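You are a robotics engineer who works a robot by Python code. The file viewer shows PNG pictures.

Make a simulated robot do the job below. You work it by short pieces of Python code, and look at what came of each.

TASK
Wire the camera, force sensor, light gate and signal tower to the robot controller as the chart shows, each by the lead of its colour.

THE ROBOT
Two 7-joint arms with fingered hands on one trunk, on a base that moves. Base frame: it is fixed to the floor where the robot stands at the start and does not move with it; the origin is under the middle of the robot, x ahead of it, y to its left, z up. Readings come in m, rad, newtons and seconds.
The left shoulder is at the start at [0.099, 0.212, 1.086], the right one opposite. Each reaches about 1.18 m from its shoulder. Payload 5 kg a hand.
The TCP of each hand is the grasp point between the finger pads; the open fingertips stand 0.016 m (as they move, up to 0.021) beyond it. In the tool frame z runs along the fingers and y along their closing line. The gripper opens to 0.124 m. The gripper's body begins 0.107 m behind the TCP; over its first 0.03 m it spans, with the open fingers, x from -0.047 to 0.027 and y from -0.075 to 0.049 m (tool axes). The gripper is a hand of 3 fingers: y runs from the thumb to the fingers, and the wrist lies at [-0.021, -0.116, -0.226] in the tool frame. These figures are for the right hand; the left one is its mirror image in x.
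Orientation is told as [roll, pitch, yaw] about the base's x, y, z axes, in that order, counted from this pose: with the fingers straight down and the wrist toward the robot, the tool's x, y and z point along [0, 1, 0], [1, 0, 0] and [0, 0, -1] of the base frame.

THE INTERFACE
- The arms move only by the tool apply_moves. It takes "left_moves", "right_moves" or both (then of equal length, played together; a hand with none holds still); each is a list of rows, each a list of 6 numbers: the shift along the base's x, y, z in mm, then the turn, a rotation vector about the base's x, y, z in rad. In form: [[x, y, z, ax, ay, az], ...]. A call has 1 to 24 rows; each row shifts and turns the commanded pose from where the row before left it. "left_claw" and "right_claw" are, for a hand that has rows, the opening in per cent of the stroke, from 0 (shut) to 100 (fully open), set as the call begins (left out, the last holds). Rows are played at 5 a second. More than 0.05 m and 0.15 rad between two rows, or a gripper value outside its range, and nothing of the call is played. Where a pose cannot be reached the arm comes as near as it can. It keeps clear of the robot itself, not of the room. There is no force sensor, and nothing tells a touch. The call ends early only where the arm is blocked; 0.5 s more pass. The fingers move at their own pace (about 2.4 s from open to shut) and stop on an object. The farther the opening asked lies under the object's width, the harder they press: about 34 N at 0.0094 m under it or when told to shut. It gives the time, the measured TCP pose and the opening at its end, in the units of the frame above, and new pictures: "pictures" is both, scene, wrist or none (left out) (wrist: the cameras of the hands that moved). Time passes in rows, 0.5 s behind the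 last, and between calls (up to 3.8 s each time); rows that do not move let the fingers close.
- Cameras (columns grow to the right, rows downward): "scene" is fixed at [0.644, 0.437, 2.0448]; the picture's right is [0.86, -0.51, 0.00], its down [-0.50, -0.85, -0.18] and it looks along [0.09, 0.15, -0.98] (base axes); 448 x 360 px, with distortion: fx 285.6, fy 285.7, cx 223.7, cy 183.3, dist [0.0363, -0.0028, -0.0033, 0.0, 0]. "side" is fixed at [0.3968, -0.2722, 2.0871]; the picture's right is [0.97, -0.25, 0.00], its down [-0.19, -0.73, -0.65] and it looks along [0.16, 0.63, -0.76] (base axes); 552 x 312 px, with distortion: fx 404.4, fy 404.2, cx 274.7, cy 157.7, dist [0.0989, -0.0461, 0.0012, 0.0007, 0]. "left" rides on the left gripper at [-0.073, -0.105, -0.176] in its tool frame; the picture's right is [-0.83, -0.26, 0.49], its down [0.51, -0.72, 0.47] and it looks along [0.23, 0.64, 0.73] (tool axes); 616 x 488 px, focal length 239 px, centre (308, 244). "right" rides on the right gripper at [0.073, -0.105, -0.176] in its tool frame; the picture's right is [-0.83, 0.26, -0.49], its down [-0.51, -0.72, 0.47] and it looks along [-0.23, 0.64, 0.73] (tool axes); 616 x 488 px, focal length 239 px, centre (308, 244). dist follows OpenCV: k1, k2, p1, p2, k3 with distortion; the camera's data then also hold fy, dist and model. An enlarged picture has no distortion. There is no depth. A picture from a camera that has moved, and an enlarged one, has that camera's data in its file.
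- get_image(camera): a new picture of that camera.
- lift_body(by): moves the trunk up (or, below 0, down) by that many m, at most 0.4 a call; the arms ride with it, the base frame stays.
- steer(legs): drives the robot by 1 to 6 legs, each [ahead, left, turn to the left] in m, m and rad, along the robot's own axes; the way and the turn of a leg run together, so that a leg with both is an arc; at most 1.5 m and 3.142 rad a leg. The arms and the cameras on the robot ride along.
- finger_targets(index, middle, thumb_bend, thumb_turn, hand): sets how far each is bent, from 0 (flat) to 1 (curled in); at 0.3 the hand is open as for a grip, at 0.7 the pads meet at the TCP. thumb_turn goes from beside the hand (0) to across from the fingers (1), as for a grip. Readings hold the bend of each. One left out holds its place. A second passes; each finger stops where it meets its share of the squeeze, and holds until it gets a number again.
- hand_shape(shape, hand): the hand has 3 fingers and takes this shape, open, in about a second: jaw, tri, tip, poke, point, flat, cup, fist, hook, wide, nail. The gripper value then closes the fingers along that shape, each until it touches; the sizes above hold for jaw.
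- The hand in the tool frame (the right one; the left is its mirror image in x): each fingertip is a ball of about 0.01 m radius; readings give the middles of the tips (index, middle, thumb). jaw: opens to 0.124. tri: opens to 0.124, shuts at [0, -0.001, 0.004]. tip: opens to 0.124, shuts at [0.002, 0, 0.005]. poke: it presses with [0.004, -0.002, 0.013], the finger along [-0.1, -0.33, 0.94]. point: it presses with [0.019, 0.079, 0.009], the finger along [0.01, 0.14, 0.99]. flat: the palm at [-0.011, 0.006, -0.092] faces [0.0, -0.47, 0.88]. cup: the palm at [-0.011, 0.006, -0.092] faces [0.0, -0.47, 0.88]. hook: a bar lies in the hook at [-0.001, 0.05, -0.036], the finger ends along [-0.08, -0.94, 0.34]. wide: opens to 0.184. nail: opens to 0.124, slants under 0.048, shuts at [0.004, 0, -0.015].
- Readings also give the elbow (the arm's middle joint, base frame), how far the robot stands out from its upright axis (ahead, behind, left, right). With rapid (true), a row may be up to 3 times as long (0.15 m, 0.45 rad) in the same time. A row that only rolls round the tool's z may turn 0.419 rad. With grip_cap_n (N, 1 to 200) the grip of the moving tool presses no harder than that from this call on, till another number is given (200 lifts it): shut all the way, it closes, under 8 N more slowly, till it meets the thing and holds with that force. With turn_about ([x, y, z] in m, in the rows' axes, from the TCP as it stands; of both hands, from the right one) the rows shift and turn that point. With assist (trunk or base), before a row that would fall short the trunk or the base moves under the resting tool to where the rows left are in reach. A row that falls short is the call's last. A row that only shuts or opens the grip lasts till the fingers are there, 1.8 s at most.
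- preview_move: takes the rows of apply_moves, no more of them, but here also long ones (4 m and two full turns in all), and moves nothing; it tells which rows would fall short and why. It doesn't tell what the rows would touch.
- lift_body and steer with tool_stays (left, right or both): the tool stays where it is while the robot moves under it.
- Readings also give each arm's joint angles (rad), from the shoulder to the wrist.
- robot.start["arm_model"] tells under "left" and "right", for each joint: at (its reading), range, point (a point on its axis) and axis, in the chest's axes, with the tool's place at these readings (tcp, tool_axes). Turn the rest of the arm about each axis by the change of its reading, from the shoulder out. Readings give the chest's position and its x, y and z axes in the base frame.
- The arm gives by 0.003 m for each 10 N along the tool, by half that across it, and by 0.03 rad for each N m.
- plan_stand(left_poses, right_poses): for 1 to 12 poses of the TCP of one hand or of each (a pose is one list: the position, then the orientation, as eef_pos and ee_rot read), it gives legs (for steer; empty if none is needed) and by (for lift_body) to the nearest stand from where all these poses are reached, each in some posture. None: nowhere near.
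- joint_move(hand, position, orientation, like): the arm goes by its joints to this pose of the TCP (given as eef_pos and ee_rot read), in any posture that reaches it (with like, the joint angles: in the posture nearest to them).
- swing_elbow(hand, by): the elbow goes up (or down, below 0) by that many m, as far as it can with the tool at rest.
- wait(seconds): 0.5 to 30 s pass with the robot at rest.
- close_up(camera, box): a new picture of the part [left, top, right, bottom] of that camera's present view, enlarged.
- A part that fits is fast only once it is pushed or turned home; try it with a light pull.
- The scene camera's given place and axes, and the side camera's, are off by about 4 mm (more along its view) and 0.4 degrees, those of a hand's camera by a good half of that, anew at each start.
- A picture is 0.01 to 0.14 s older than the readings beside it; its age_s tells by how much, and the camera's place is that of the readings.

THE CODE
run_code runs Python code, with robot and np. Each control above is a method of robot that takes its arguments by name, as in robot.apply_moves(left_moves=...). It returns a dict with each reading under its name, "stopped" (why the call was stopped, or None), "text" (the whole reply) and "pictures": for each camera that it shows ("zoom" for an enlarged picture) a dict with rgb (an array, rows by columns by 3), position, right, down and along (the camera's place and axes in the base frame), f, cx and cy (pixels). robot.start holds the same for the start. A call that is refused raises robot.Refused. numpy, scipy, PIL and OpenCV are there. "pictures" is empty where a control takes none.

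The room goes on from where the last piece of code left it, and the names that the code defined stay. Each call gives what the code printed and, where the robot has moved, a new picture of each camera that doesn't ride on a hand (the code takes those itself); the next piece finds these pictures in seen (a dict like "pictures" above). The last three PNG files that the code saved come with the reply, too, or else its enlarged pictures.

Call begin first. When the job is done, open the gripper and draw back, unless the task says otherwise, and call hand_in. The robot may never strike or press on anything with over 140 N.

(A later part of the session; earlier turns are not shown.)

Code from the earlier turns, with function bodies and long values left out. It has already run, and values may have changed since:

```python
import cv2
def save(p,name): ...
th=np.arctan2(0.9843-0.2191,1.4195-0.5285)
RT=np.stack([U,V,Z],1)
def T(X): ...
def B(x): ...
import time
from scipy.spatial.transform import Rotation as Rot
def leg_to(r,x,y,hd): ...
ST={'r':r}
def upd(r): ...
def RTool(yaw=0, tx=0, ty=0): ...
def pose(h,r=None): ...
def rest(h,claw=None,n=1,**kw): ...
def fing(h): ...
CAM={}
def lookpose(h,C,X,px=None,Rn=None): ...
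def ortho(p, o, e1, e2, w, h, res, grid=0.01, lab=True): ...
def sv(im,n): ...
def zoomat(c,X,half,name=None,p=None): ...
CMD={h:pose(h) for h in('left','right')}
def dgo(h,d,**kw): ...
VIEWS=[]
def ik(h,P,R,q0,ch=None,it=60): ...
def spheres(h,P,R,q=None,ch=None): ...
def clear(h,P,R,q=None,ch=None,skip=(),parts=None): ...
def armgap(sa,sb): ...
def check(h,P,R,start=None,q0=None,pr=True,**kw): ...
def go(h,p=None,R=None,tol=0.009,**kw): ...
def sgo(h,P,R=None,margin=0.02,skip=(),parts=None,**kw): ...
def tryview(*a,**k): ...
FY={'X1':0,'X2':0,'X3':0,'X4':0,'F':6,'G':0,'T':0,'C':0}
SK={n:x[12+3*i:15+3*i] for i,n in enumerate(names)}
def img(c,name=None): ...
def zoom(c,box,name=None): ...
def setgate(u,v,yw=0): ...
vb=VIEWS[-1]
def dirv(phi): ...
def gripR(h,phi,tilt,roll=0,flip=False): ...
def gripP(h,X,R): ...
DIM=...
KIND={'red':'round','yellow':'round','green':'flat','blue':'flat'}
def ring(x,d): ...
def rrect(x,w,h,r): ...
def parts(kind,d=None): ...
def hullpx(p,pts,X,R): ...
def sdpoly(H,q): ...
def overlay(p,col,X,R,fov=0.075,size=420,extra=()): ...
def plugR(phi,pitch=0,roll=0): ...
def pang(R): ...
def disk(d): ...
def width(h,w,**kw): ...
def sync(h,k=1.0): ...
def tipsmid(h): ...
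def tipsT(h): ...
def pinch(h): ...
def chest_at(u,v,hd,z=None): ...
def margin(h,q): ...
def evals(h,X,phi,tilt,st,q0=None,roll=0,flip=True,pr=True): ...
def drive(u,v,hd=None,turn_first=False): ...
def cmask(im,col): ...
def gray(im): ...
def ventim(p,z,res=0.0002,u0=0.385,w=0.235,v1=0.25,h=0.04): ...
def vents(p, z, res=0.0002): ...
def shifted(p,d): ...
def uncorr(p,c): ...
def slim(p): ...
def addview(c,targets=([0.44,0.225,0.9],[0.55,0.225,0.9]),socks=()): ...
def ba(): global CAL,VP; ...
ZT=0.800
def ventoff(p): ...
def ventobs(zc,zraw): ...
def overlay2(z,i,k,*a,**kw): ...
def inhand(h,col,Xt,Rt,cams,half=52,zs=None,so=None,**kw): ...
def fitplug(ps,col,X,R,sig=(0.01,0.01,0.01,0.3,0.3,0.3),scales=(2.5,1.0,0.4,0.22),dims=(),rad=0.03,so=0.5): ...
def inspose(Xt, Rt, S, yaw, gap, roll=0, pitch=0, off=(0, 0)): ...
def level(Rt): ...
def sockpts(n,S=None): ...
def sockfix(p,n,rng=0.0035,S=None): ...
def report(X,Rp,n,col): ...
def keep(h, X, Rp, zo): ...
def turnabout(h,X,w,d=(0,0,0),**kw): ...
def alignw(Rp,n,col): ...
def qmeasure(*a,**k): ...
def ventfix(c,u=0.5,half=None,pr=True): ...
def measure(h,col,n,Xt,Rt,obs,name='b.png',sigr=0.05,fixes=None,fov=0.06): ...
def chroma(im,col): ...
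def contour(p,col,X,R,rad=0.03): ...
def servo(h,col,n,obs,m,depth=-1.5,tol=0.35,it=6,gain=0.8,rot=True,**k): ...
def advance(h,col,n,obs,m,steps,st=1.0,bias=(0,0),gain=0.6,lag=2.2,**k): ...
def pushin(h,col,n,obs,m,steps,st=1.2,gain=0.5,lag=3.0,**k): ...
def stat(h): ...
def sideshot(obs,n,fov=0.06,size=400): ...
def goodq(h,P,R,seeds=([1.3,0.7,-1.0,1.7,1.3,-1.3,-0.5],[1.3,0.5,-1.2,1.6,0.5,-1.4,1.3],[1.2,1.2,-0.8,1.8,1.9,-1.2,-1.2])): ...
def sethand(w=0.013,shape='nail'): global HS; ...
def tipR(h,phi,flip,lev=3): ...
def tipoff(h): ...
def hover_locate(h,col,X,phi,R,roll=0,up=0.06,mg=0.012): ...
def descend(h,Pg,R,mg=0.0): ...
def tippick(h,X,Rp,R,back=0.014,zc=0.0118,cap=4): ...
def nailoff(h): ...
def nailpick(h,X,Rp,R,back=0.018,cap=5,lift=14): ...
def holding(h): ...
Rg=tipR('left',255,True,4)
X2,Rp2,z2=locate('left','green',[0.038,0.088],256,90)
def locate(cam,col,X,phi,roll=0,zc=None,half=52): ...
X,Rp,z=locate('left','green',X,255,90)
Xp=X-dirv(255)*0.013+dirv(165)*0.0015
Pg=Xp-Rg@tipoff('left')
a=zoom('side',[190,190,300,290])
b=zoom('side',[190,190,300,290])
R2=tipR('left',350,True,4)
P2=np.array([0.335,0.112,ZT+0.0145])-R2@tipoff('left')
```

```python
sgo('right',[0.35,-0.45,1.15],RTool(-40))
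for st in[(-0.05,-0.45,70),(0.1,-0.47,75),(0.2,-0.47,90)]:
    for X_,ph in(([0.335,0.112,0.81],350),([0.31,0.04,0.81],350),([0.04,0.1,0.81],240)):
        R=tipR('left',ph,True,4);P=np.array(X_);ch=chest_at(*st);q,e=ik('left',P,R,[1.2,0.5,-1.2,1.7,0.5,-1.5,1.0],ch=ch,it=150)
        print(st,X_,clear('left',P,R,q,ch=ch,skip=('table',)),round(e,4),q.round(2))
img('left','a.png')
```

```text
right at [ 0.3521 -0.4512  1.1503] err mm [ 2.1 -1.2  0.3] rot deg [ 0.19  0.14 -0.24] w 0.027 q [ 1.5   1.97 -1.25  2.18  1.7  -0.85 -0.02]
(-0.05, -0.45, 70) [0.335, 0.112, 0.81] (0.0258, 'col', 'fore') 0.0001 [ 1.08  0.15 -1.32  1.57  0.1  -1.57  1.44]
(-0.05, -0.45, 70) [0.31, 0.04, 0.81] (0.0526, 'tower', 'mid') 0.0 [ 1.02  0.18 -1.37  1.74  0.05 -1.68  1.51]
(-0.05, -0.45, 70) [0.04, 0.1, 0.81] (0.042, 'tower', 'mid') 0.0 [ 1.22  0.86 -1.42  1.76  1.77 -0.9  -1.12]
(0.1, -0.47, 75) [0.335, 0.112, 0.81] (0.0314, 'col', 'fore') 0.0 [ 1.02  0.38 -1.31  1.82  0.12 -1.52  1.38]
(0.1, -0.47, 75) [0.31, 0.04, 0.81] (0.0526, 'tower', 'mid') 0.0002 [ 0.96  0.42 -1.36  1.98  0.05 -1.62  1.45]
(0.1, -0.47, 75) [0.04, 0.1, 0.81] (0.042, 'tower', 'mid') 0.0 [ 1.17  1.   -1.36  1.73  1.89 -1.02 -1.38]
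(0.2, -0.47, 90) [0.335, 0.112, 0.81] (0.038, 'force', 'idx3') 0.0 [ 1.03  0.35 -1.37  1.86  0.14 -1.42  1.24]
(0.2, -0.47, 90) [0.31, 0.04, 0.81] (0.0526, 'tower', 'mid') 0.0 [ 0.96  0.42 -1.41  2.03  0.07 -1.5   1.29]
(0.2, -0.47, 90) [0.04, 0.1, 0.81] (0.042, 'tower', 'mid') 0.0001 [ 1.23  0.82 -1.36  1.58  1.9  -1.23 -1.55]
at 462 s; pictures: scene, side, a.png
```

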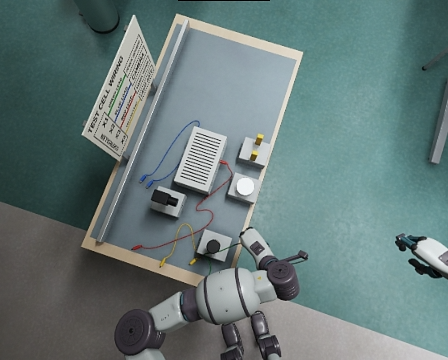

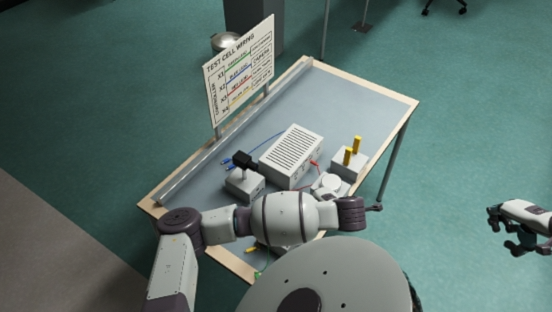

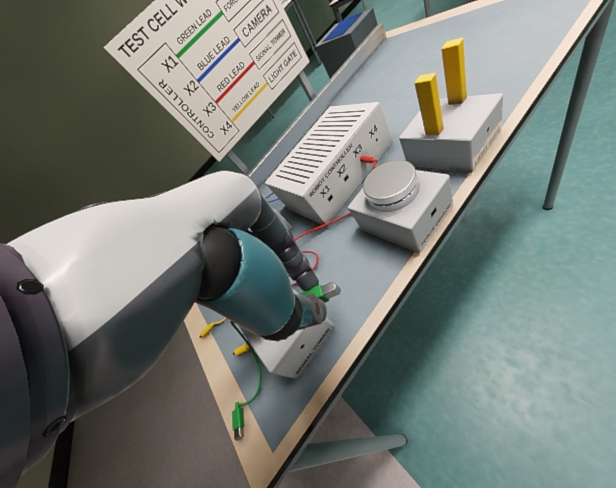

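```python
def drive2(u=None,v=None,hd=None,stay=None):
    kw={'tool_stays':stay} if stay else {}
    H=ST['r']['robot x, y, heading'][2]
    if u is not None: p=B([u,v,0]);leg=leg_to(ST['r'],p[0],p[1],H)
    else: leg=[0,0,float(th+np.radians(hd)-H)]
    r=upd(robot.steer(legs=[leg],**kw));s=r['stopped']
    r=upd(robot.wait(seconds=0.5))
    for h in CMD: CMD[h]=pose(h)
    X,Y,H=r['robot x, y, heading'];print('drive',s,T([X,Y,0]),round(np.degrees(H-th),1),pose('left')[0],pose('right')[0],np.round(r[(stay or 'left')+'_joint angles'],2))
    assert not s
drive2(hd=50,stay='left')
drive2(-0.1,-0.45,stay='left')
drive2(hd=70,stay='left')
drive2(0.17,-0.47,stay='left')
drive2(hd=88,stay='left');print(holding('left'))
sv(np.zeros((8,8,3),np.uint8),'a.png')
```

```text
drive None [-0.3283 -0.2589  0.    ] 49.6 [ 0.25   -0.0075  0.9804] [ 0.3781 -0.2839  1.1498] [ 1.41 -0.04 -1.49  1.74  0.44 -1.92  1.73]
drive None [-0.0995 -0.4495  0.    ] 49.6 [ 0.2478 -0.0083  0.98  ] [ 0.6032 -0.4746  1.1493] [ 1.37  0.61 -1.45  2.25  0.46 -1.79  1.65]
drive None [-0.1028 -0.4463  0.    ] 69.6 [ 0.2474 -0.0085  0.9798] [ 0.5671 -0.2277  1.1491] [ 1.41  0.26 -1.51  2.08  0.45 -1.7   1.5 ]
drive None [ 0.1203 -0.4669  0.    ] 69.9 [ 0.2477 -0.0079  0.9793] [ 0.7912 -0.2457  1.1484] [ 1.37  0.78 -1.52  2.48  0.42 -1.59  1.47]
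drive None [ 0.1222 -0.4673  0.    ] 87.6 [ 0.2499 -0.0087  0.9796] [ 0.6904 -0.0507  1.1489] [ 1.4   0.48 -1.56  2.34  0.46 -1.52  1.32]
True
at 485 s; pictures: scene, side, a.png
```

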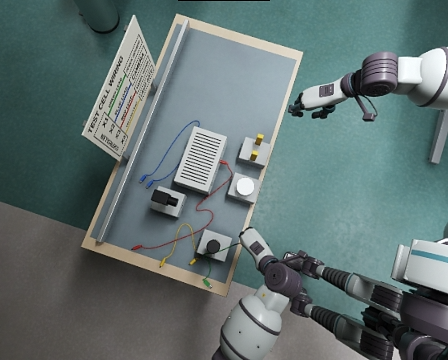

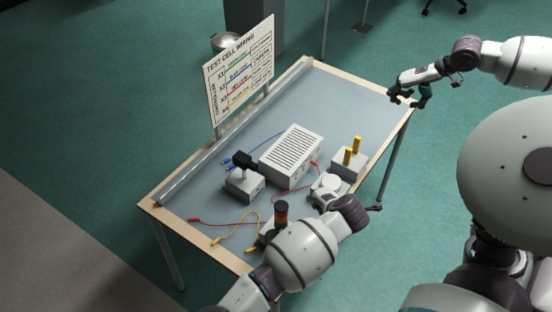

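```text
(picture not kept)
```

```python
R2=tipR('left',350,True,4);P2=np.array([0.335,0.108,ZT+0.0135])-R2@tipoff('left')
sgo('left',P2+[0,-0.03,0.10],R2,step=0.015,margin=0.01)
sgo('left',P2+[0,0,0.02],R2,step=0.012,margin=0.01,skip=('table',),settle=1);assert holding('left');sync('left')
go('left',P2,R2,step=0.004,settle=1)
width('left',0.05)
dgo('left',[-20,0,35],step=0.01,settle=1)
X,Rp,z=locate('left','green',np.array([0.335,0.108,0])+dirv(350)*0.013,350,90)
sv(overlay(z,'green',X,Rp,fov=0.12,size=600),'a.png');fing('left')
```

```text
left at [0.3336 0.0782 0.919 ] err mm [-0.3 -0.2  1.5] rot deg [ 0.07 -0.01  0.01] w 0.0063 q [ 1.33  0.24 -1.55  1.96  0.36 -1.64  1.5 ]
left at [0.3333 0.1089 0.8381] err mm [-0.6  0.4  0.6] rot deg [ 0.07 -0.01  0.01] w 0.0063 q [ 1.28  0.24 -1.6   1.81  0.28 -1.48  1.5 ]
left at [0.334  0.1074 0.8181] err mm [ 0.1 -1.   0.6] rot deg [0.14 0.09 0.02] w 0.0063 q [ 1.26  0.23 -1.62  1.78  0.26 -1.45  1.51]
left at [0.3139 0.1076 0.8528] err mm [-0.  -0.8  0.3] rot deg [0.2  0.08 0.07] w 0.0484 q [ 1.29  0.28 -1.59  1.87  0.3  -1.49  1.49]
green [0.3443 0.1079 0.8079] [-11.4  -0.   90. ] (267, 0.37)
tip 0.0484 [0.53, 0.93, 0.55, 1.0] [[-0.0001, 0.0342, 0.0047], [0.0128, -0.0054, -0.0569], [0.0001, -0.0352, 0.0039]]
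at 495 s; pictures: scene, side, a.png
```

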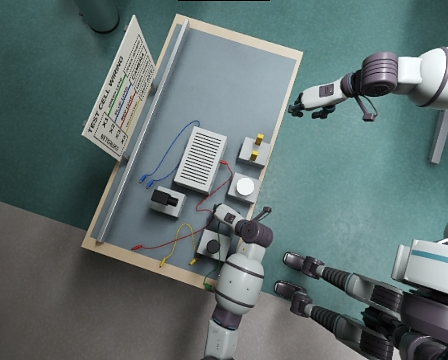

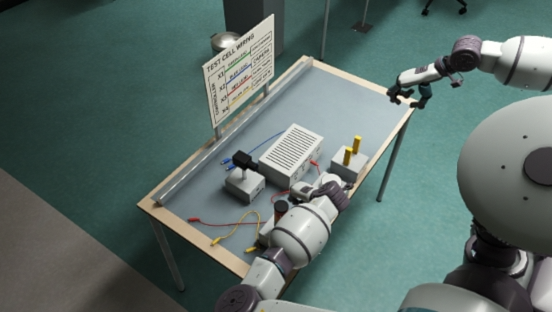

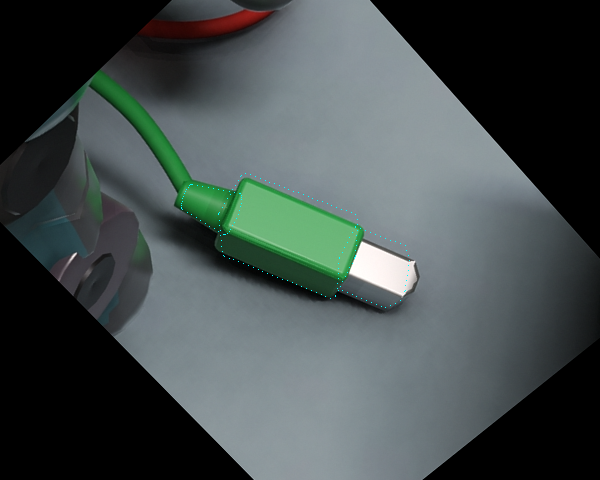

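```python
X_,Rp_,i=fitplug([z],'green',X,Rp,sig=(.01,.01,.002,.2,.2,.2),scales=(1.5,0.8,0.4,0.22),so=0.01);print(X_,pang(Rp_),i)
q,s=contour(z,'green',X,Rp);im=z['rgb'].copy()
for a in q: cv2.circle(im,tuple(np.round(a).astype(int).tolist()),0,(255,0,255),-1)
sv(np.hstack([overlay(z,'green',X_,Rp_,fov=0.07,size=610),im]),'a.png')
```

```text
[0.3458 0.1027 0.814 ] [ -9.   -9.1 102.7] (267, 0.84, array([0., 0.]))
at 495 s; pictures: a.png
```

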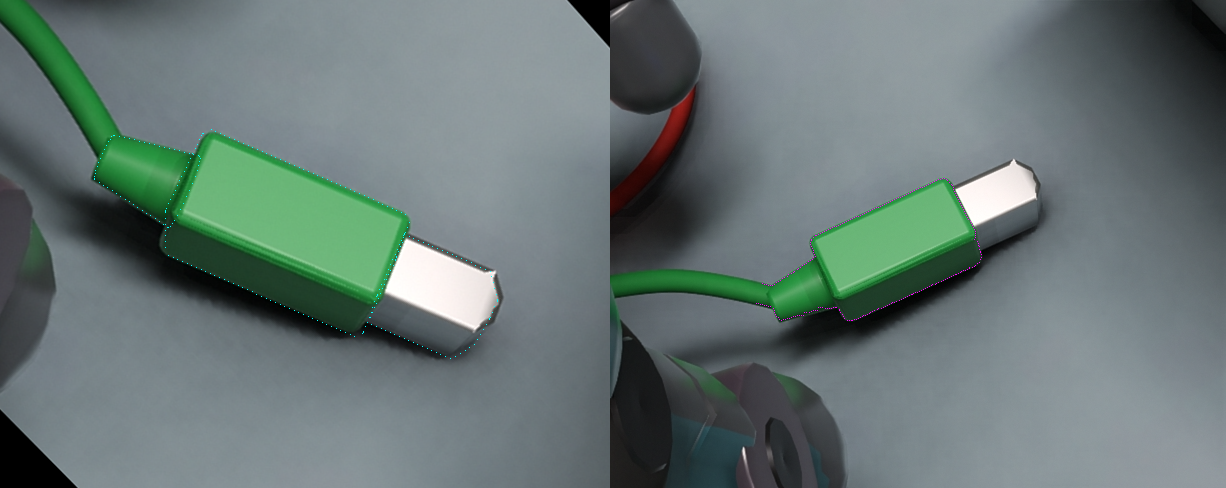

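```python
G1=(X_,Rp_)
sgo('left',[0.30,0.05,1.0],step=0.02,margin=0.01)
sgo('left',[0.12,0.0,1.08],tipR('left',300,True,4))
v=tryview('left',[0.1,-0.02,1.22],[0.17,0.1,0.8],(420,270),RTool(-90))
sv(ortho(v['full'],[-0.02,0.32,0.806],[1,0,0],[0,-1,0],0.45,0.34,0.0005,grid=0.02),'b.png')
save(zoom('scene',[160,215,250,290]),'a.png')
```

```text
left at [0.2987 0.05   1.    ] err mm [-1.3 -0.   0. ] rot deg [0.19 0.02 0.07] w 0.0484 q [ 1.4   0.29 -1.47  2.14  0.46 -1.78  1.51]
left at [0.1168 0.0002 1.0784] err mm [-3.2  0.2 -1.6] rot deg [ 0.35 -0.14  0.18] w 0.0484 q [ 1.55  0.94 -1.38  2.44  1.07 -1.03  0.55]
skip clearance (0.0233, 'col', 'tips') (0.444, 'idx4', 'idx2')
Traceback (most recent call last):
  File "code94", line 6, in <module>
    sv(ortho(v['full'],[-0.02,0.32,0.806],[1,0,0],[0,-1,0],0.45,0.34,0.0005,grid=0.02),'b.png')
             ~^^^^^^^^
TypeError: 'NoneType' object is not subscriptable
at 500 s; pictures: scene, side
```

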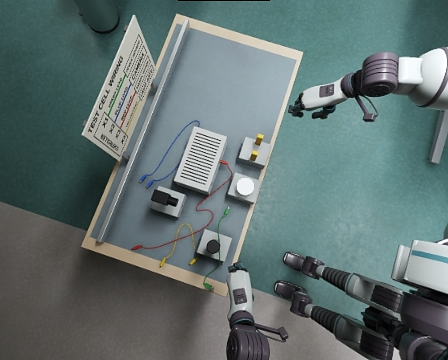

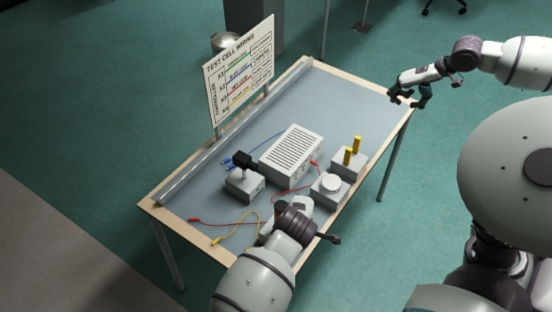

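```python
save(zoom('scene',[170,205,250,292]),'a.png')
sethand(0.022,'tip');width('left',0.022)
Rg=tipR('left',245,True,4)
sgo('left',[0.03,0.1,1.0],Rg,settle=1)
p=img('left');sv(ortho(p,[-0.02,0.2,0.806],[1,0,0],[0,-1,0],0.3,0.22,0.0004,grid=0.02),'b.png')
```

```text
left at [0.0309 0.1008 0.9993] err mm [ 0.9  0.8 -0.7] rot deg [-0.11  0.04 -0.14] w 0.0212 q [ 1.49  0.89 -1.37  1.85  1.98 -1.22 -1.16]
at 504 s; pictures: scene, side, a.png, b.png
```

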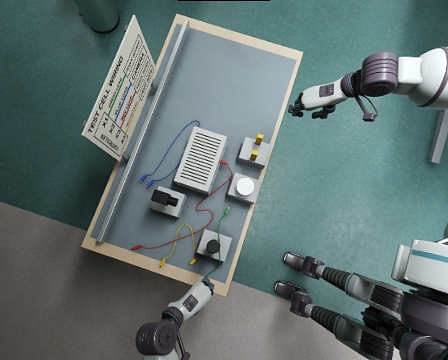

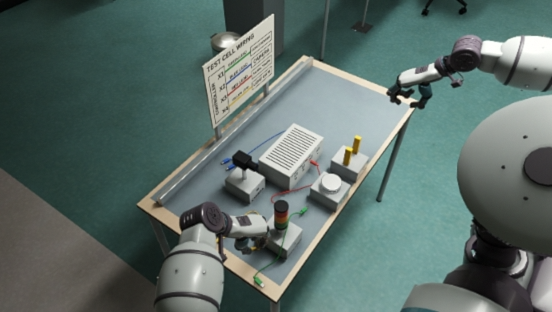

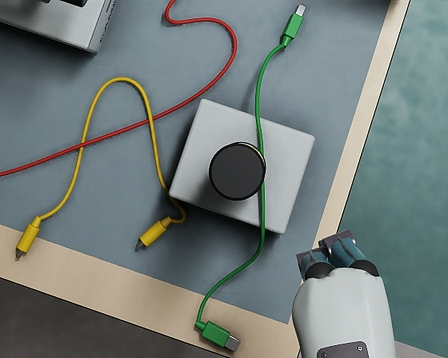

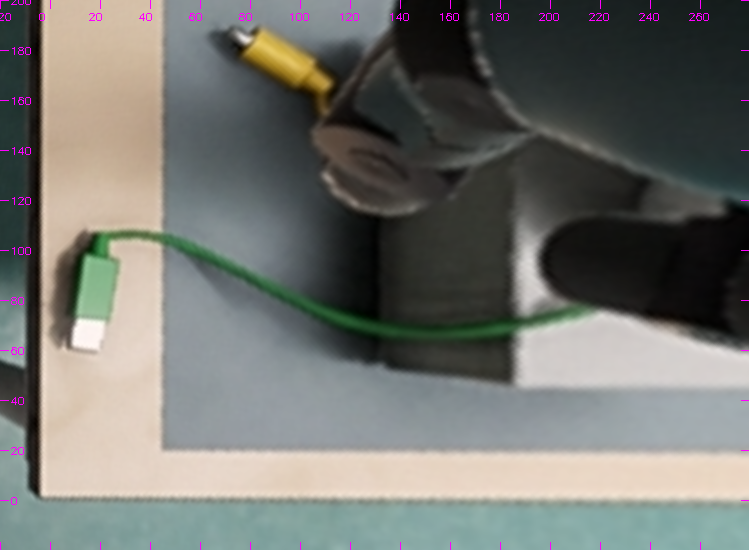

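```python
upd(robot.hand_shape(shape='nail',hand='left'));width('left',0.026);sethand(0.026)
def nailR(h,phi,tilt=5,lev=1):
    s=1 if h=='right' else -1
    return gripR(h,phi,tilt,-lev*s,True)
Rg=nailR('left',260);print(Rg[2])
X,Rp,z=hover_locate('left','green',[0.016,0.073],260,Rg,roll=0,up=0.05,mg=0.005)
X_,Rp_,i=fitplug([z],'green',X,Rp,sig=(.01,.01,.001,.1,.1,.2),scales=(1.5,0.8,0.4,0.22),so=0.01);print(X_,pang(Rp_),i)
sv(np.hstack([overlay(z,'green',X,Rp),overlay(z,'green',X_,Rp_)]),'a.png')
```

```text
[-0.0871  0.0175 -0.996 ]
left at [0.0226 0.107  0.8473] err mm [ 0.5 -0.4 -0.8] rot deg [-0.07 -0.14 -0.23] w 0.027 q [ 1.35  0.85 -1.48  1.73  1.83 -1.   -1.03]
green [0.015  0.0713 0.8059] [-100.8   -0.    -0. ] (174, 0.75)
[0.0153 0.0711 0.8054] [-98.5  -4.4   3.2] (174, 0.86, array([0., 0.]))
at 510 s; pictures: scene, side, a.png
```

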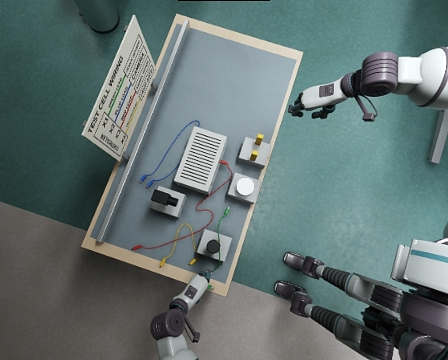

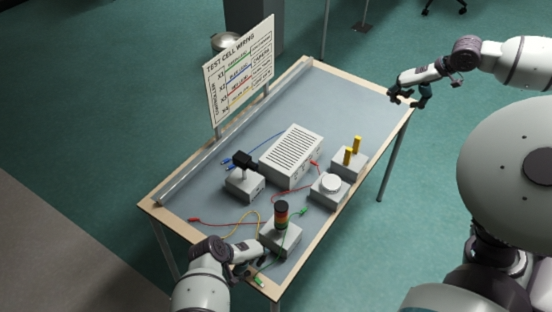

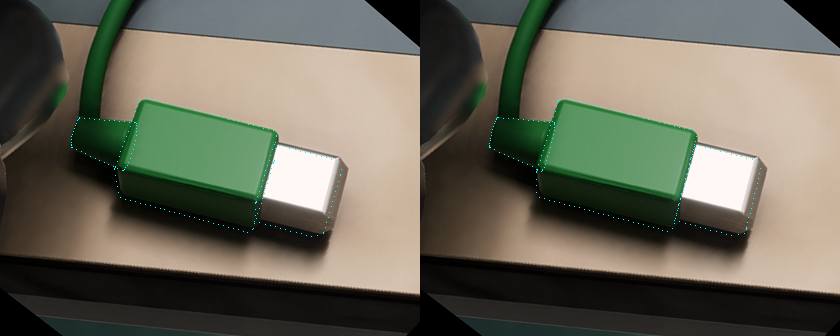

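```python
def nailpick(h,X,Rp,R,back=0.018,cap=5,lift=14,zt=0.0118):
    phi=pang(Rp)[0];Xp=X-dirv(phi)*back;Xp[2]=ZT+0.0145;Pg=Xp-R@nailoff(h)
    descend(h,Pg,R)
    for k in range(6):
        e=pose(h)[0][2]-CMD[h][0][2];zb=tipsT(h)[:,2].mean()
        if zb<ZT+zt or (k>=2 and e>0.0035): break
        dgo(h,[0,0,-1],step=0.001,quiet=True)
    print('touch',k,round(e*1000,1),tipsT(h)[:,2])
    rest(h,0,4,grip_cap_n=cap);fing(h)
    dgo(h,[0,0,lift+e*1000],step=0.008,settle=1,quiet=True);fing(h);return Xp
Rg=nailR('left',260)
Xp=nailpick('left',X,Rp,Rg);assert holding('left')
rest('left',0,2,grip_cap_n=12);fing('left')
P,R=pose('left');Xt=np.array([-0.022,-0.001,-0.008]);Rt=Rg.T@plugR(260)
Xt,Rt,zs,X,Rp,i=inhand('left','green',Xt,Rt,['left'],sig=(.005,.005,.002,.1,.1,.1));print(Xt,Rt,pang(Rp),i)
sv(overlay(zs[0],'green',X,Rp,size=600),'a.png')
```

```text
clear at grip (0.0406, 'tower', 'idx2')
check left (0.0393, 'tower', 'idx2') ikerr 0.0000 arms (0.557, 'upper', 'upper') q [ 1.29  0.85 -1.51  1.71  1.8  -0.94 -1.07]
left at [0.0199 0.0915 0.7968] err mm [ 0.3  0.1 -1.7] rot deg [ 0.12 -0.05  0.11] w 0.027 q [ 1.29  0.85 -1.52  1.71  1.8  -0.93 -1.07]
touch 2 -3.0 [0.809  0.8101]
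nail 0.0098 [0.74, 0.99, 0.5, 1.0] [[-0.0061, 0.0125, -0.0141], [0.0115, -0.0046, -0.0681], [-0.0036, -0.0184, -0.0164]]
nail 0.0095 [0.74, 1.0, 0.5, 1.0] [[-0.0061, 0.0125, -0.0141], [0.0132, -0.0028, -0.0687], [-0.0036, -0.0184, -0.0164]]
nail 0.0093 [0.74, 1.0, 0.5, 1.0] [[-0.0061, 0.0125, -0.0141], [0.0129, -0.0034, -0.0697], [-0.0039, -0.0173, -0.0176]]
[-0.0204 -0.0036 -0.0078] [[-0.9913 -0.0511 -0.1214]
 [-0.0512  0.9987 -0.0019]
 [ 0.1213  0.0043 -0.9926]] [-102.8   -2.2    1. ] (143, 0.31, array([ 0., -0.]))
at 518 s; pictures: scene, side, a.png
```

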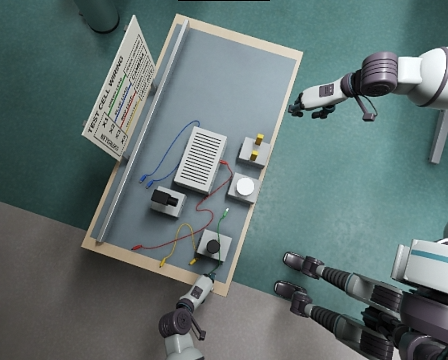

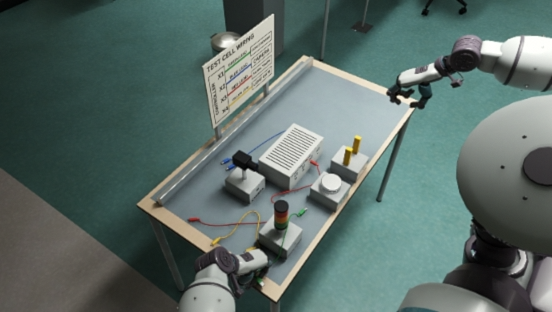

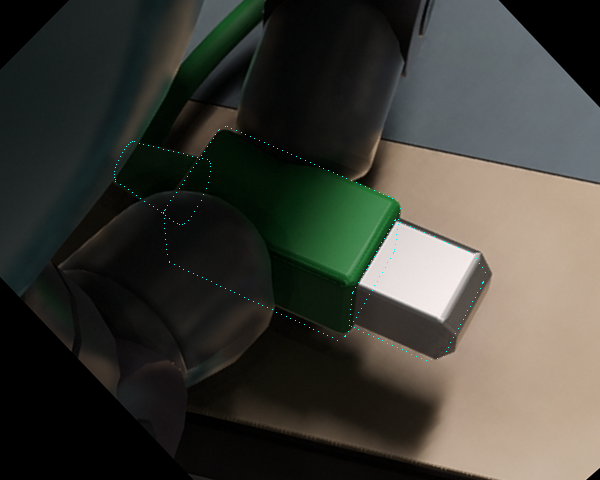

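```python
sethand(0.016)
sgo('left',[0.05,0.03,0.90],step=0.012,margin=0.0,skip=('table',));assert holding('left')
sgo('left',[0.12,-0.02,0.99],nailR('left',290),step=0.015)
sgo('left',[0.27,-0.02,1.02],nailR('left',335),step=0.015)
sgo('left',[0.35,0.05,1.02],nailR('left',360),step=0.015);assert holding('left')
SK['F']=np.array([0.447,0.006,0.845]);SK['G']=np.array([0.612,0.009,0.845]);FY['F']=0
for st in[(0.8,-0.42,130),(0.9,-0.40,135),(0.7,-0.42,120)]:
    for n in('X1','X2','F','C'):
        print(n,end=' ');evals('left',SK[n]+[0,-0.021,0],90,8,st)
    print('G1',end=' ');evals('left',[0.33,0.11,0.808],350,5,st,q0=[1.3,0.3,-1.3,1.3,0.4,-1.4,0.0])
save(zoom('scene',[170,195,260,290]),'a.png')
```

```text
left at [0.0495 0.0286 0.8991] err mm [-0.5 -1.4 -0.9] rot deg [0.27 0.1  0.12] w 0.0093 q [ 1.38  0.93 -1.5   2.    1.72 -0.95 -0.79]
left at [ 0.1176 -0.0203  0.9894] err mm [-2.4 -0.3 -0.6] rot deg [-0.14  0.1   0.19] w 0.0093 q [ 1.45  0.93 -1.48  2.33  1.17 -0.91  0.27]
left at [ 0.2684 -0.0189  1.018 ] err mm [-1.6  1.1 -2. ] rot deg [-0.3   0.09  0.11] w 0.0093 q [ 1.38  0.43 -1.42  2.34  0.58 -1.62  1.37]
left at [0.3487 0.0502 1.0182] err mm [-1.3  0.2 -1.8] rot deg [-0.14  0.19 -0.02] w 0.0093 q [ 1.45  0.17 -1.46  2.04  0.56 -1.84  1.72]
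X1 left (0.8, -0.42, 130) (0.0109, 'ctl', 'idx3') e 0.000 m 0.18 [ 1.19  0.17 -1.34  1.51  0.29 -1.83  2.06]
X2 left (0.8, -0.42, 130) (0.008, 'ctl', 'idx2') e 0.000 m 0.11 [ 1.12  0.1  -1.31  1.52  0.21 -1.9   2.06]
F left (0.8, -0.42, 130) (0.0111, 'force', 'idx2') e 0.000 m 0.01 [ 1.11  0.46 -1.47  2.03  0.31 -2.    2.28]
C left (0.8, -0.42, 130) (0.0075, 'camhead', 'palm') e 0.000 m 0.46 [ 1.31  0.09 -1.29  1.08  0.34 -1.54  1.88]
G1 left (0.8, -0.42, 130) (0.0343, 'ctl', 'idx2') e 0.000 m 0.92 [ 1.    0.52 -0.99  1.53  1.02 -0.96 -0.11]
X1 left (0.9, -0.4, 135) (0.0109, 'ctl', 'idx3') e 0.000 m 0.31 [ 1.22  0.21 -1.33  1.45  0.31 -1.69  1.95]
X2 left (0.9, -0.4, 135) (0.008, 'ctl', 'idx2') e 0.000 m 0.24 [ 1.2   0.16 -1.35  1.49  0.29 -1.77  2.  ]
F left (0.9, -0.4, 135) (0.0111, 'force', 'idx2') e 0.000 m 0.16 [ 1.08  0.54 -1.36  1.99  0.27 -1.85  2.07]
C left (0.9, -0.4, 135) (0.0075, 'camhead', 'palm') e 0.000 m 0.46 [ 1.35  0.06 -1.28  0.92  0.37 -1.39  1.75]
G1 left (0.9, -0.4, 135) (0.0343, 'ctl', 'idx2') e 0.000 m 0.88 [ 1.08  0.48 -0.99  1.32  1.2  -0.96 -0.38]
X1 left (0.7, -0.42, 120) (0.0109, 'ctl', 'idx3') e 0.000 m 0.01 [ 1.08  0.2  -1.25  1.62  0.21 -2.    2.16]
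X2 left (0.7, -0.42, 120) (0.008, 'ctl', 'idx2') e 0.000 m 0.01 [ 1.21  0.15 -1.45  1.61  0.41 -2.    2.37]
F left (0.7, -0.42, 120) (0.0111, 'force', 'idx2') e 0.000 m 0.01 [ 1.41  0.41 -1.85  2.11  0.68 -2.    2.85]
C left (0.7, -0.42, 120) (0.0075, 'camhead', 'palm') e 0.000 m 0.28 [ 1.24  0.22 -1.26  1.31  0.33 -1.73  2.04]
G1 left (0.7, -0.42, 120) (0.0343, 'ctl', 'idx2') e 0.000 m 0.74 [ 0.88  0.66 -0.97  1.77  0.82 -0.96  0.21]
at 528 s; pictures: scene, side, a.png
```

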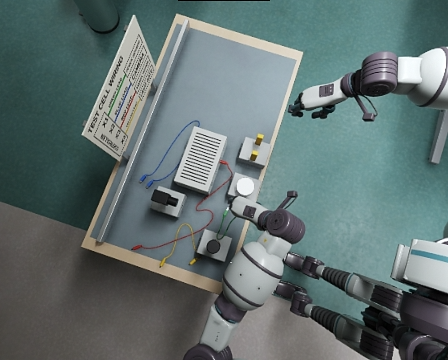

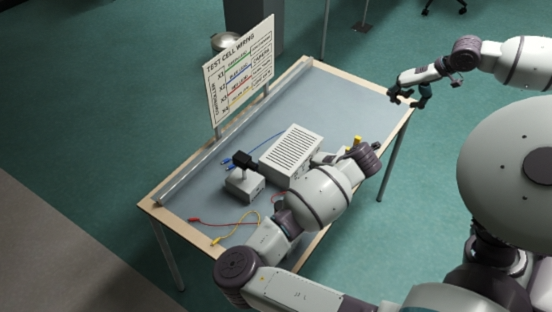

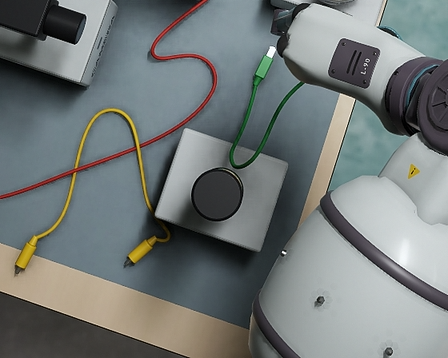

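```python
drive2(0.25,-0.56,stay='left')
drive2(0.65,-0.56,stay='left')
drive2(hd=115,stay='left')
drive2(0.92,-0.42,stay='left')
drive2(hd=138,stay='left');print(holding('left'))
sv(np.zeros((8,8,3),np.uint8),'a.png')
```

```text
drive None [ 0.2425 -0.5583  0.    ] 87.5 [0.3468 0.0511 1.0182] [ 0.8148 -0.1433  1.1484] [ 1.47  0.47 -1.4   2.07  0.61 -1.63  1.54]
drive None [ 0.6571 -0.5585  0.    ] 87.3 [0.3528 0.0498 1.0172] [ 1.232  -0.1462  1.1491] [ 1.36  1.36 -1.29  2.21  0.86 -1.03  1.08]
drive None [ 0.6603 -0.5576  0.    ] 115.2 [0.3539 0.0494 1.0177] [0.9735 0.0722 1.1495] [ 1.48  0.72 -1.35  1.95  0.89 -1.13  0.86]
drive None [ 0.9159 -0.4221  0.    ] 115.0 [0.3481 0.0472 1.0174] [1.2268 0.2072 1.1501] [ 1.42  1.23 -1.29  1.93  1.29 -0.85  0.32]
drive None [ 0.9126 -0.4289  0.    ] 137.9 [0.3502 0.0499 1.0176] [0.9569 0.2785 1.1491] [ 1.51  0.68 -1.33  1.7   1.3  -0.96  0.18]
True
at 558 s; pictures: scene, side, a.png
```

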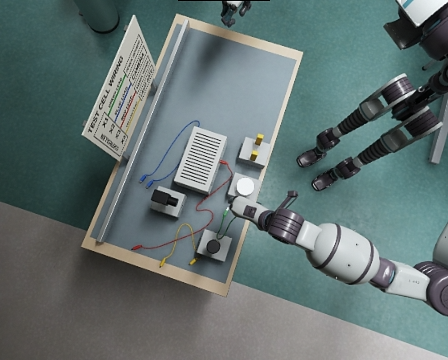

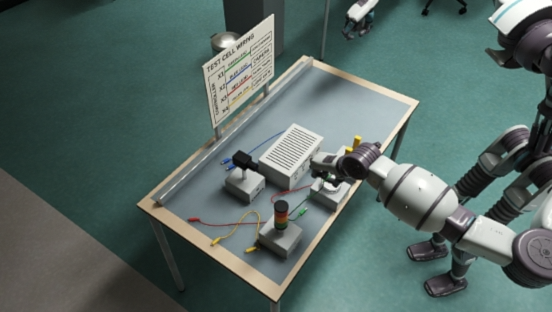

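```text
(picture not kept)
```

```python
def totool(p,h):
    P,R=pose(h);q=dict(p);q['position']=B(R.T@(T(p['position'])-P))
    for k in('right','down','along'): q[k]=RT@R.T@RT.T@p[k]
    return q
def shot(c,h,Xt,half=52):
    P,R=pose(h);return totool(zoomat(c,P+R@Xt,half),h)
def tooloverlay(z,col,Xt,Rt,**k):
    F=np.diag([1,-1,-1.]);q=dict(z);q['position']=B(F@T(z['position']))
    for a in('right','down','along'): q[a]=RT@F@RT.T@z[a]
    return overlay(q,col,F@Xt,F@Rt,**k)
def fitinhand(zs,own,col,Xt,Rt,name='a.png',scales=(2.5,1.2,0.5,0.22)):
    Xt,Rt,i=fitplug(zs,col,Xt,Rt,so=np.repeat([0.15 if o else 1.0 for o in own],2),scales=scales,sig=(.005,.005,.005,.15,.15,.15));print(Xt*1000,i);print(Rt)
    ims=[]
    for k,z in enumerate(zs):
        q=dict(z);off=i[2][2*k:2*k+2]/1000;q['position']=np.array(z['position'])+z['right']*off[0]+z['down']*off[1];ims.append(tooloverlay(q,col,Xt,Rt,fov=0.06,size=440))
    sv(np.hstack(ims),name);return Xt,Rt
WORK='left'
sgo('left',[0.40,0.12,1.02],nailR('left',375),step=0.015)
P,R=lookpose('right',np.array([0.76,0.2,1.06]),[0.42,0.13,1.02],(190,290),RTool(90));print(P);check('right',P,R)
sgo('right',P,R,settle=2)
zs=[shot('left','left',Xt),shot('right','left',Xt)]
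sgo('left',[0.42,0.14,1.02],nailR('left',90,7),step=0.015,settle=2)
zs.append(shot('right','left',Xt))
Xt,Rt=fitinhand(zs,[1,0,0],'green',Xt,Rt)
```

```text
left at [0.3998 0.1189 1.0206] err mm [-0.2 -1.1  0.6] rot deg [-0.04  0.06 -0.18] w 0.008 q [ 1.52  0.52 -1.35  1.7   1.   -1.05  0.65]
[0.5488 0.2517 1.0614]
check right (0.117, 'ctl', 'thumb1') ikerr 0.0403 arms (0.152, 'idx1', 'idx4') q [ 0.53  0.93 -0.39  1.71  2.85 -0.48 -1.67]
Traceback (most recent call last):
  File "code100", line 21, in <module>
    sgo('right',P,R,settle=2)
    ~~~^^^^^^^^^^^^^^^^^^^^^^
  File "code22", line 19, in sgo
    if not ok: raise RuntimeError(t)
               ^^^^^^^^^^^^^^^^^^^^^
RuntimeError: right hand would fall short: row 6, 7, 8, 9 (row 6: joint 3, 5 at its end (1 is at the shoulder); short by 0.022 m and 0.07 rad; another posture of the arm reaches the last pose; with assist the robot looks for a place from which the rows are in reach)
right fingertips at the last pose, as now bent (base frame): [[0.781, 0.772, 1.089], [0.804, 0.819, 1.081], [0.801, 0.783, 1.048]]
at 560 s; pictures: scene, side
```

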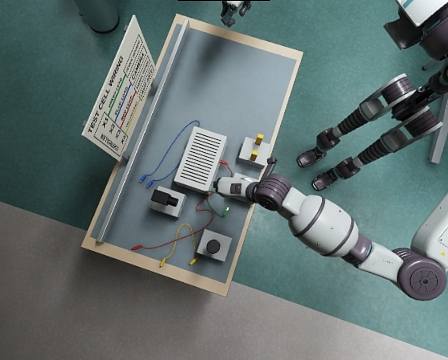

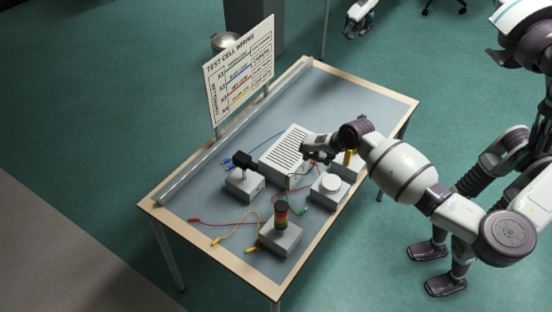

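```python
def viewplan(h,C,X,pxs=None,mg=0.025,other=None,top=4,ag_min=0.03):
    C=np.array(C,float);X=np.array(X,float);b=(X-C)/np.linalg.norm(X-C);q0=np.array(ST['r'][h+'_joint angles']);o='left' if h=='right' else 'right'
    so=spheres(o,*CMD[o],ST['r'][o+'_joint angles'])+(other or [])
    out=[]
    for px in pxs or [(200,330),(190,240),(220,150),(300,110),(120,300),(120,180)]:
        if h=='left':px=(616-px[0],px[1])
        _,Rb=lookpose(h,C,X,px,CMD[h][1])
        for ro in range(-100,101,20):
            R=Rot.from_rotvec(b*np.radians(ro)).as_matrix()@Rb;P=C-R@CAM[h][0]
            c=clear(h,P,R)
            if c[0]<mg: continue
            q,e=ik(h,P,R,q0,it=40)
            if e>0.001: continue
            c=clear(h,P,R,q);ag=armgap(spheres(h,P,R,q),so)
            if c[0]<mg or ag[0]<ag_min: continue
            s=min(margin(h,q),0.5)+min(-q[5],0.6)*0.7-0.08*np.linalg.norm(q-q0)+min(c[0],0.06)*2
            out.append((s,px,ro,P,R,q,c,ag))
    out.sort(key=lambda t:-t[0]);return out[:top]
def view(h,C,X,**k):
    pl=viewplan(h,C,X,top=8,**k)
    for s,px,ro,P,R,q,c,ag in pl:
        try:
            sgo(h,P,R,settle=2,margin=0.015);print('view',px,ro,c,ag);return True
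        except RuntimeError as e:
            if 'fell short' in str(e) or 'stopped' in str(e): raise
            print('  no:',str(e)[:90])
    print('no view',len(pl));return False
t0=time.time()
for o in viewplan('right',[0.76,0.2,1.06],[0.42,0.13,1.02]): print(round(o[0],2),o[1:4],o[5].round(2),o[6:])
print(time.time()-t0)
assert view('right',[0.76,0.2,1.06],[0.42,0.13,1.02])
zs=[shot('left','left',Xt),shot('right','left',Xt)]
sgo('left',[0.42,0.14,1.02],nailR('left',90,7),step=0.015,settle=2)
zs.append(shot('right','left',Xt))
Xt,Rt=fitinhand(zs,[1,0,0],'green',Xt,Rt)
```

```text
0.74 ((190, 240), 0, array([0.5611, 0.2575, 0.9938])) [ 0.47  0.89 -0.32  1.72  2.22 -0.41 -0.84] ((0.0632, 'ctl', 'thumb1'), (0.164, 'idx1', 'idx2'))
0.7 ((300, 110), -20, array([0.5915, 0.2668, 0.94  ])) [ 1.37  1.21 -1.47  1.78  1.82 -0.33 -0.74] ((0.0357, 'ctl', 'thumb1'), (0.159, 'idx2', 'idx1'))
0.68 ((300, 110), -40, array([0.5812, 0.2942, 0.9799])) [ 1.46  1.24 -1.54  1.87  1.19 -0.23 -0.4 ] ((0.0707, 'ctl', 'thumb1'), (0.152, 'idx2', 'idx2'))
0.67 ((300, 110), -60, array([0.5731, 0.3062, 1.0272])) [ 1.37  1.26 -1.42  1.96  0.43 -0.25  0.03] ((0.1158, 'ctl', 'thumb1'), (0.144, 'idx2', 'idx2'))
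1.1768238544464111
right at [0.5622 0.2581 0.9957] err mm [1.2 0.6 1.9] rot deg [0.19 0.04 0.12] w 0.0269 q [ 0.55  1.   -0.5   1.72  2.57 -0.32 -1.11]
view (190, 240) 0 (0.0632, 'ctl', 'thumb1') (0.164, 'idx1', 'idx2')
left at [0.4199 0.1383 1.0201] err mm [-0.1 -1.7  0.1] rot deg [ 0.16 -0.14 -0.4 ] w 0.008 q [ 1.46  0.22 -1.31  1.62  0.53 -1.9   1.9 ]
[-21.1953  -4.7121  -8.8566] (320, 0.35, array([ 0. ,  0. ,  0. , -0. ,  0. , -0.6]))
[[-0.9909 -0.0673 -0.1165]
 [-0.0719  0.9968  0.0358]
 [ 0.1137  0.0438 -0.9925]]
at 569 s; pictures: scene, side, a.png
```

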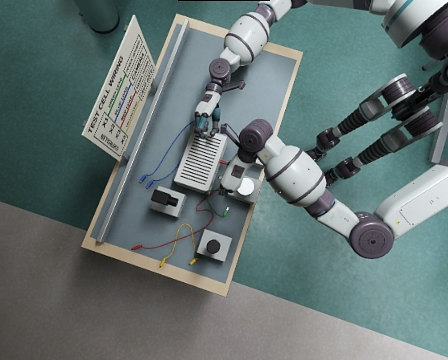

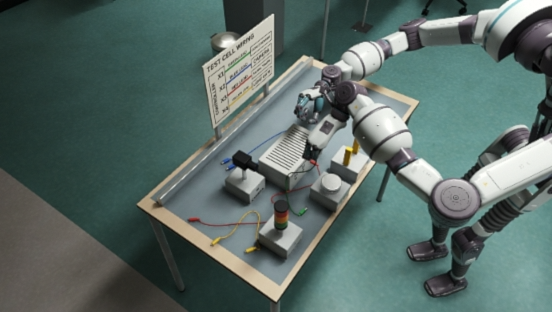

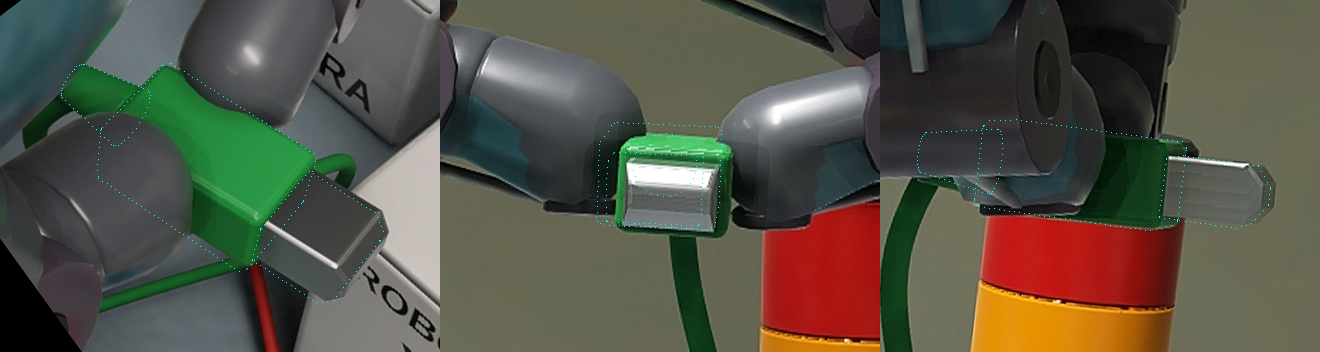

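```python
d0=dict(DIM['flat']);res_=[]
for W in(0.0148,0.0153,0.0158):
    for H in(0.0107,0.0112,0.0117):
        DIM['flat'].update(W=W,H=H);sc_=[]
        for zz_,X_,R_,col in(([z],[0.0152,0.0712,0.8057],plugR(260),'green'),([vb['z'][0]],[0.3317,0.4691,0.8073],plugR(160.6,0,90),'blue'),([VIEWS[2]['cz'][0]],[0.0775,0.0778,0.8078],plugR(255,0,90),'green')):
            a,b,i=fitplug(zz_,col,X_,R_,sig=(.003,.003,.0001,.003,.003,.05) if abs(pang(R_)[2])<45 else (.003,.003,.0001,.003,.05,.003),scales=(0.8,0.3,0.15),so=0.01,rad=0.024)
            q,s=contour(zz_[0],col,a,b,0.024);bd,rl,_=parts('flat');e=(np.minimum(sdpoly(hullpx(zz_[0],bd,a,b),q),sdpoly(hullpx(zz_[0],rl,a,b),q))+0.4)/s*1000;sc_.append((abs(e)<0.15).mean())
        print(W,H,np.round(sc_,2),round(np.mean(sc_),2))
DIM['flat']=d0
sv(np.zeros((8,8,3),np.uint8),'a.png')
```

```text
0.0148 0.0107 [0.61 0.38 0.39] 0.46
0.0148 0.0112 [0.6  0.47 0.48] 0.51
0.0148 0.0117 [0.61 0.77 0.86] 0.75
0.0153 0.0107 [0.64 0.43 0.42] 0.5
0.0153 0.0112 [0.6  0.67 0.44] 0.57
0.0153 0.0117 [0.59 0.67 0.88] 0.71
0.0158 0.0107 [0.64 0.49 0.43] 0.52
0.0158 0.0112 [0.49 0.79 0.5 ] 0.6
0.0158 0.0117 [0.38 0.6  0.84] 0.61
at 569 s; pictures: a.png
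```

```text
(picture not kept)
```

```python
DIM['flat'].update(W=0.0153)
Xt,Rt=fitinhand([zs[0],zs[2]],[1,0],'green',Xt,Rt)
P,R=inspose(Xt,Rt,SK['X1'],-0.53,0.017,0,off=(0,0));q,e=ik('left',P,R,ST['r']['left_joint angles']);print(clear('left',P,R,q),clear('left',P,R,q,skip=('ctl',)),e,q.round(2))
oth=spheres('left',P,R,q)+spheres('left',P+[0,0,0.08],R,q)
P0,_=inspose(Xt,Rt,SK['X1'],-0.53,0.0,0);print(clear('left',P0,R,q))
for C in([0.76,0.16,0.98],[0.8,0.16,1.0]):
    for o in viewplan('right',C,SK['X1'],other=oth,top=2): print(C,round(o[0],2),o[1:4],o[5].round(2),o[6:])
```

```text
[-21.2285  -4.4908  -8.9407] (320, 0.39, array([ 0. ,  0. , -0. , -0.7]))
[[-0.9921 -0.0637 -0.1082]
 [-0.0681  0.997   0.0369]
 [ 0.1056  0.044  -0.9934]]
(0.0081, 'force', 'mid') (0.0081, 'force', 'mid') 5.346496642962919e-06 [ 1.22  0.1  -1.31  1.31  0.25 -1.71  1.91]
(0.0027, 'ctl', 'thumb1')
[0.76, 0.16, 0.98] 0.53 ((120, 300), -20, array([0.5961, 0.3023, 0.9684])) [ 0.26  0.8  -0.18  1.84  2.32 -0.05 -1.55] ((0.0306, 'ctl', 'thumb1'), (0.062, 'idx1', 'cam'))
[0.76, 0.16, 0.98] 0.22 ((120, 180), -60, array([0.6019, 0.3074, 1.0035])) [ 0.69  1.22 -0.88  1.99  2.22  0.43 -1.79] ((0.0756, 'ctl', 'thumb1'), (0.037, 'idx2', 'cam'))
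[0.8, 0.16, 1.0] 0.7 ((120, 300), -40, array([0.6174, 0.2759, 1.0219])) [ 0.19  0.83 -0.06  1.93  2.27 -0.23 -1.75] ((0.0876, 'ctl', 'thumb1'), (0.057, 'idx2', 'cam'))
[0.8, 0.16, 1.0] 0.66 ((200, 330), -20, array([0.6041, 0.252 , 0.9795])) [ 0.25  0.87 -0.18  1.83  2.47 -0.32 -1.54] ((0.0459, 'ctl', 'thumb1'), (0.04, 'idx1', 'cam'))
at 569 s; pictures: a.png
```

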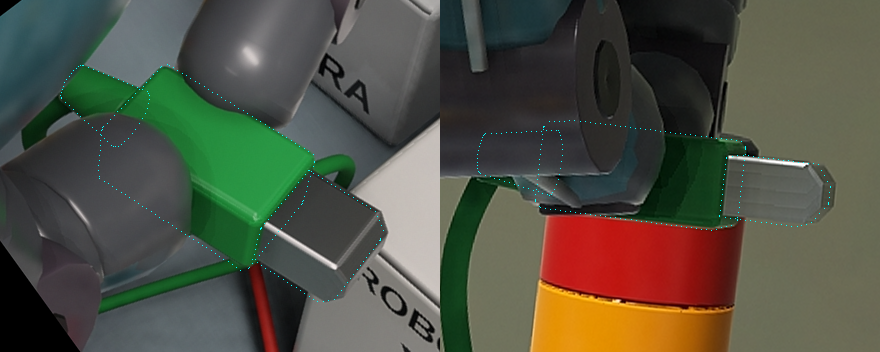

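```python
Rt=Rt@Rot.from_euler('y',-2.0,degrees=True).as_matrix();print(Rt[:,0])
P,R=inspose(Xt,Rt,SK['X1'],-0.53,0.018,0,off=(0,0))
assert view('right',[0.8,0.155,1.0],SK['X1'],other=oth)
sgo('left',P+[0,0,0.09],R,step=0.012,margin=0.005);sync('left')
sgo('left',P+[0,0,0.012],R,step=0.008,margin=0.002,settle=2);assert holding('left')
m=measure('left','green','X1',Xt,Rt,'right',sigr=0.02);print(m['Xt'],m['Rt'][:,0])
```

```text
[-0.9953 -0.0667  0.0708]
right at [0.6197 0.2753 1.0215] err mm [ 1.1  2.5 -0.9] rot deg [ 0.08 -0.27 -0.06] w 0.0269 q [ 0.18  0.8  -0.03  1.95  2.14 -0.23 -1.64]
view (120, 300) -40 (0.0885, 'ctl', 'thumb1') (0.058, 'idx1', 'cam')
left at [0.4168 0.1613 0.9235] err mm [ 0.  -1.2 -1. ] rot deg [ 0.36  0.06 -0.28] w 0.0074 q [ 1.43  0.14 -1.44  1.42  0.5  -1.8   1.98]
left at [0.4171 0.1638 0.8487] err mm [0.3 1.3 2.2] rot deg [-0.2  -0.2   0.09] w 0.0074 q [ 1.37  0.11 -1.49  1.32  0.46 -1.71  2.  ]
left vents 4 [ 1.6 -0.8  0.4  0.1  0.4 -0.1] rms px 0.17
right vents 7 [ 0.7 -0.5  0.2  2.   0.6  0.5] rms px 0.13
(295, 0.4, array([ 0.,  0.,  0., -0.]))
X1 tip: side -1.0 up 13.7 depth -4.6 | body: side -0.8 up 13.8 gap 17.1 | yaw/pitch/roll [ 0.9 -0.6 -0.2]
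[-0.0191 -0.0038 -0.0094] [-0.9955 -0.0523  0.0793]
at 577 s; pictures: scene, side, b.png
```

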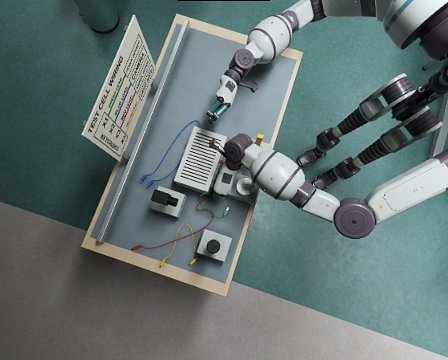

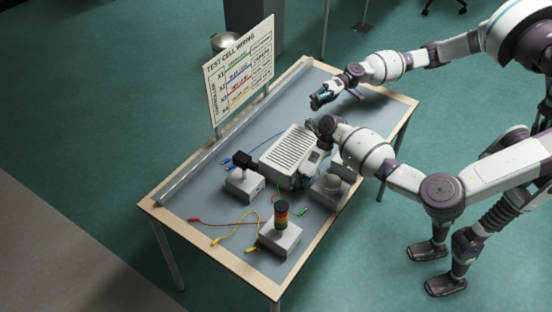

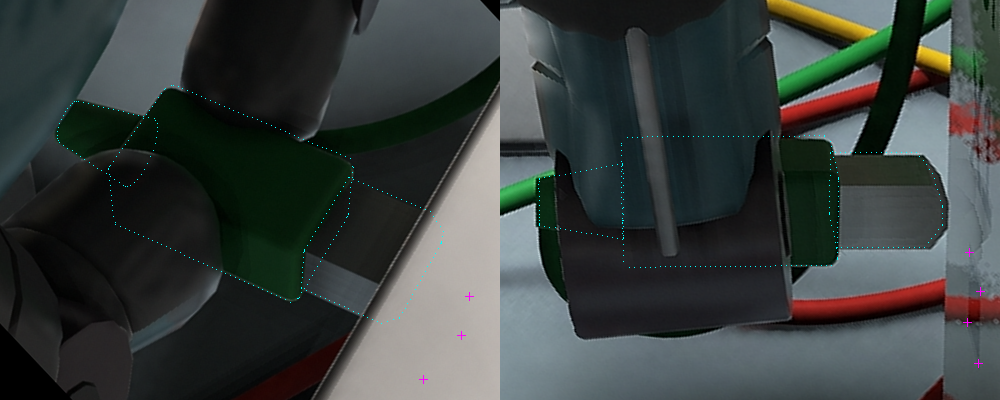

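```python
DIM['flat']['pin']=0.013
m=qmeasure('left','green','X1',m['Xt'],m['Rt'],'right',sigr=0.015)
m=servo('left','green','X1','right',m,depth=-3.5,it=2,gain=1.0,rot=False,sigr=0.015)
m=servo('left','green','X1','right',m,depth=-1.8,it=5,rot=False,sigr=0.015);stat('left')
```

```text
X1 tip: side -1.2 up 13.5 depth -4.2 | body: side -0.9 up 13.7 gap 17.2 | yaw/pitch/roll [ 1.2 -0.9 -0.1]
X1 tip: side -0.9 up -0.6 depth -4.1 | body: side -0.6 up -0.3 gap 17.1 | yaw/pitch/roll [ 1.2 -1.2 -0.1]
X1 tip: side 1.1 up 0.6 depth -3.5 | body: side 1.4 up 0.9 gap 16.5 | yaw/pitch/roll [ 1.4 -1.5 -0. ]
X1 tip: side 0.7 up -0.7 depth -2.4 | body: side 1.0 up -0.4 gap 15.4 | yaw/pitch/roll [ 1.4 -1.6  0. ]
X1 tip: side 0.3 up 0.4 depth -1.5 | body: side 0.6 up 0.7 gap 14.5 | yaw/pitch/roll [ 1.5 -1.7  0. ]
X1 tip: side -0.6 up 0.1 depth -1.8 | body: side -0.3 up 0.5 gap 14.8 | yaw/pitch/roll [ 1.5 -1.7 -0.1]
X1 tip: side 0.7 up 0.2 depth -1.5 | body: side 1.0 up 0.6 gap 14.5 | yaw/pitch/roll [ 1.5 -1.8 -0.1]
X1 tip: side -0.0 up -1.1 depth -0.8 | body: side 0.2 up -0.7 gap 13.8 | yaw/pitch/roll [ 0.7 -2.1 -0.2]
    meas-cmd [0.3 1.4 1.5] rot [-0.2  -0.2   0.09]
at 582 s; pictures: scene, side, b.png
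```

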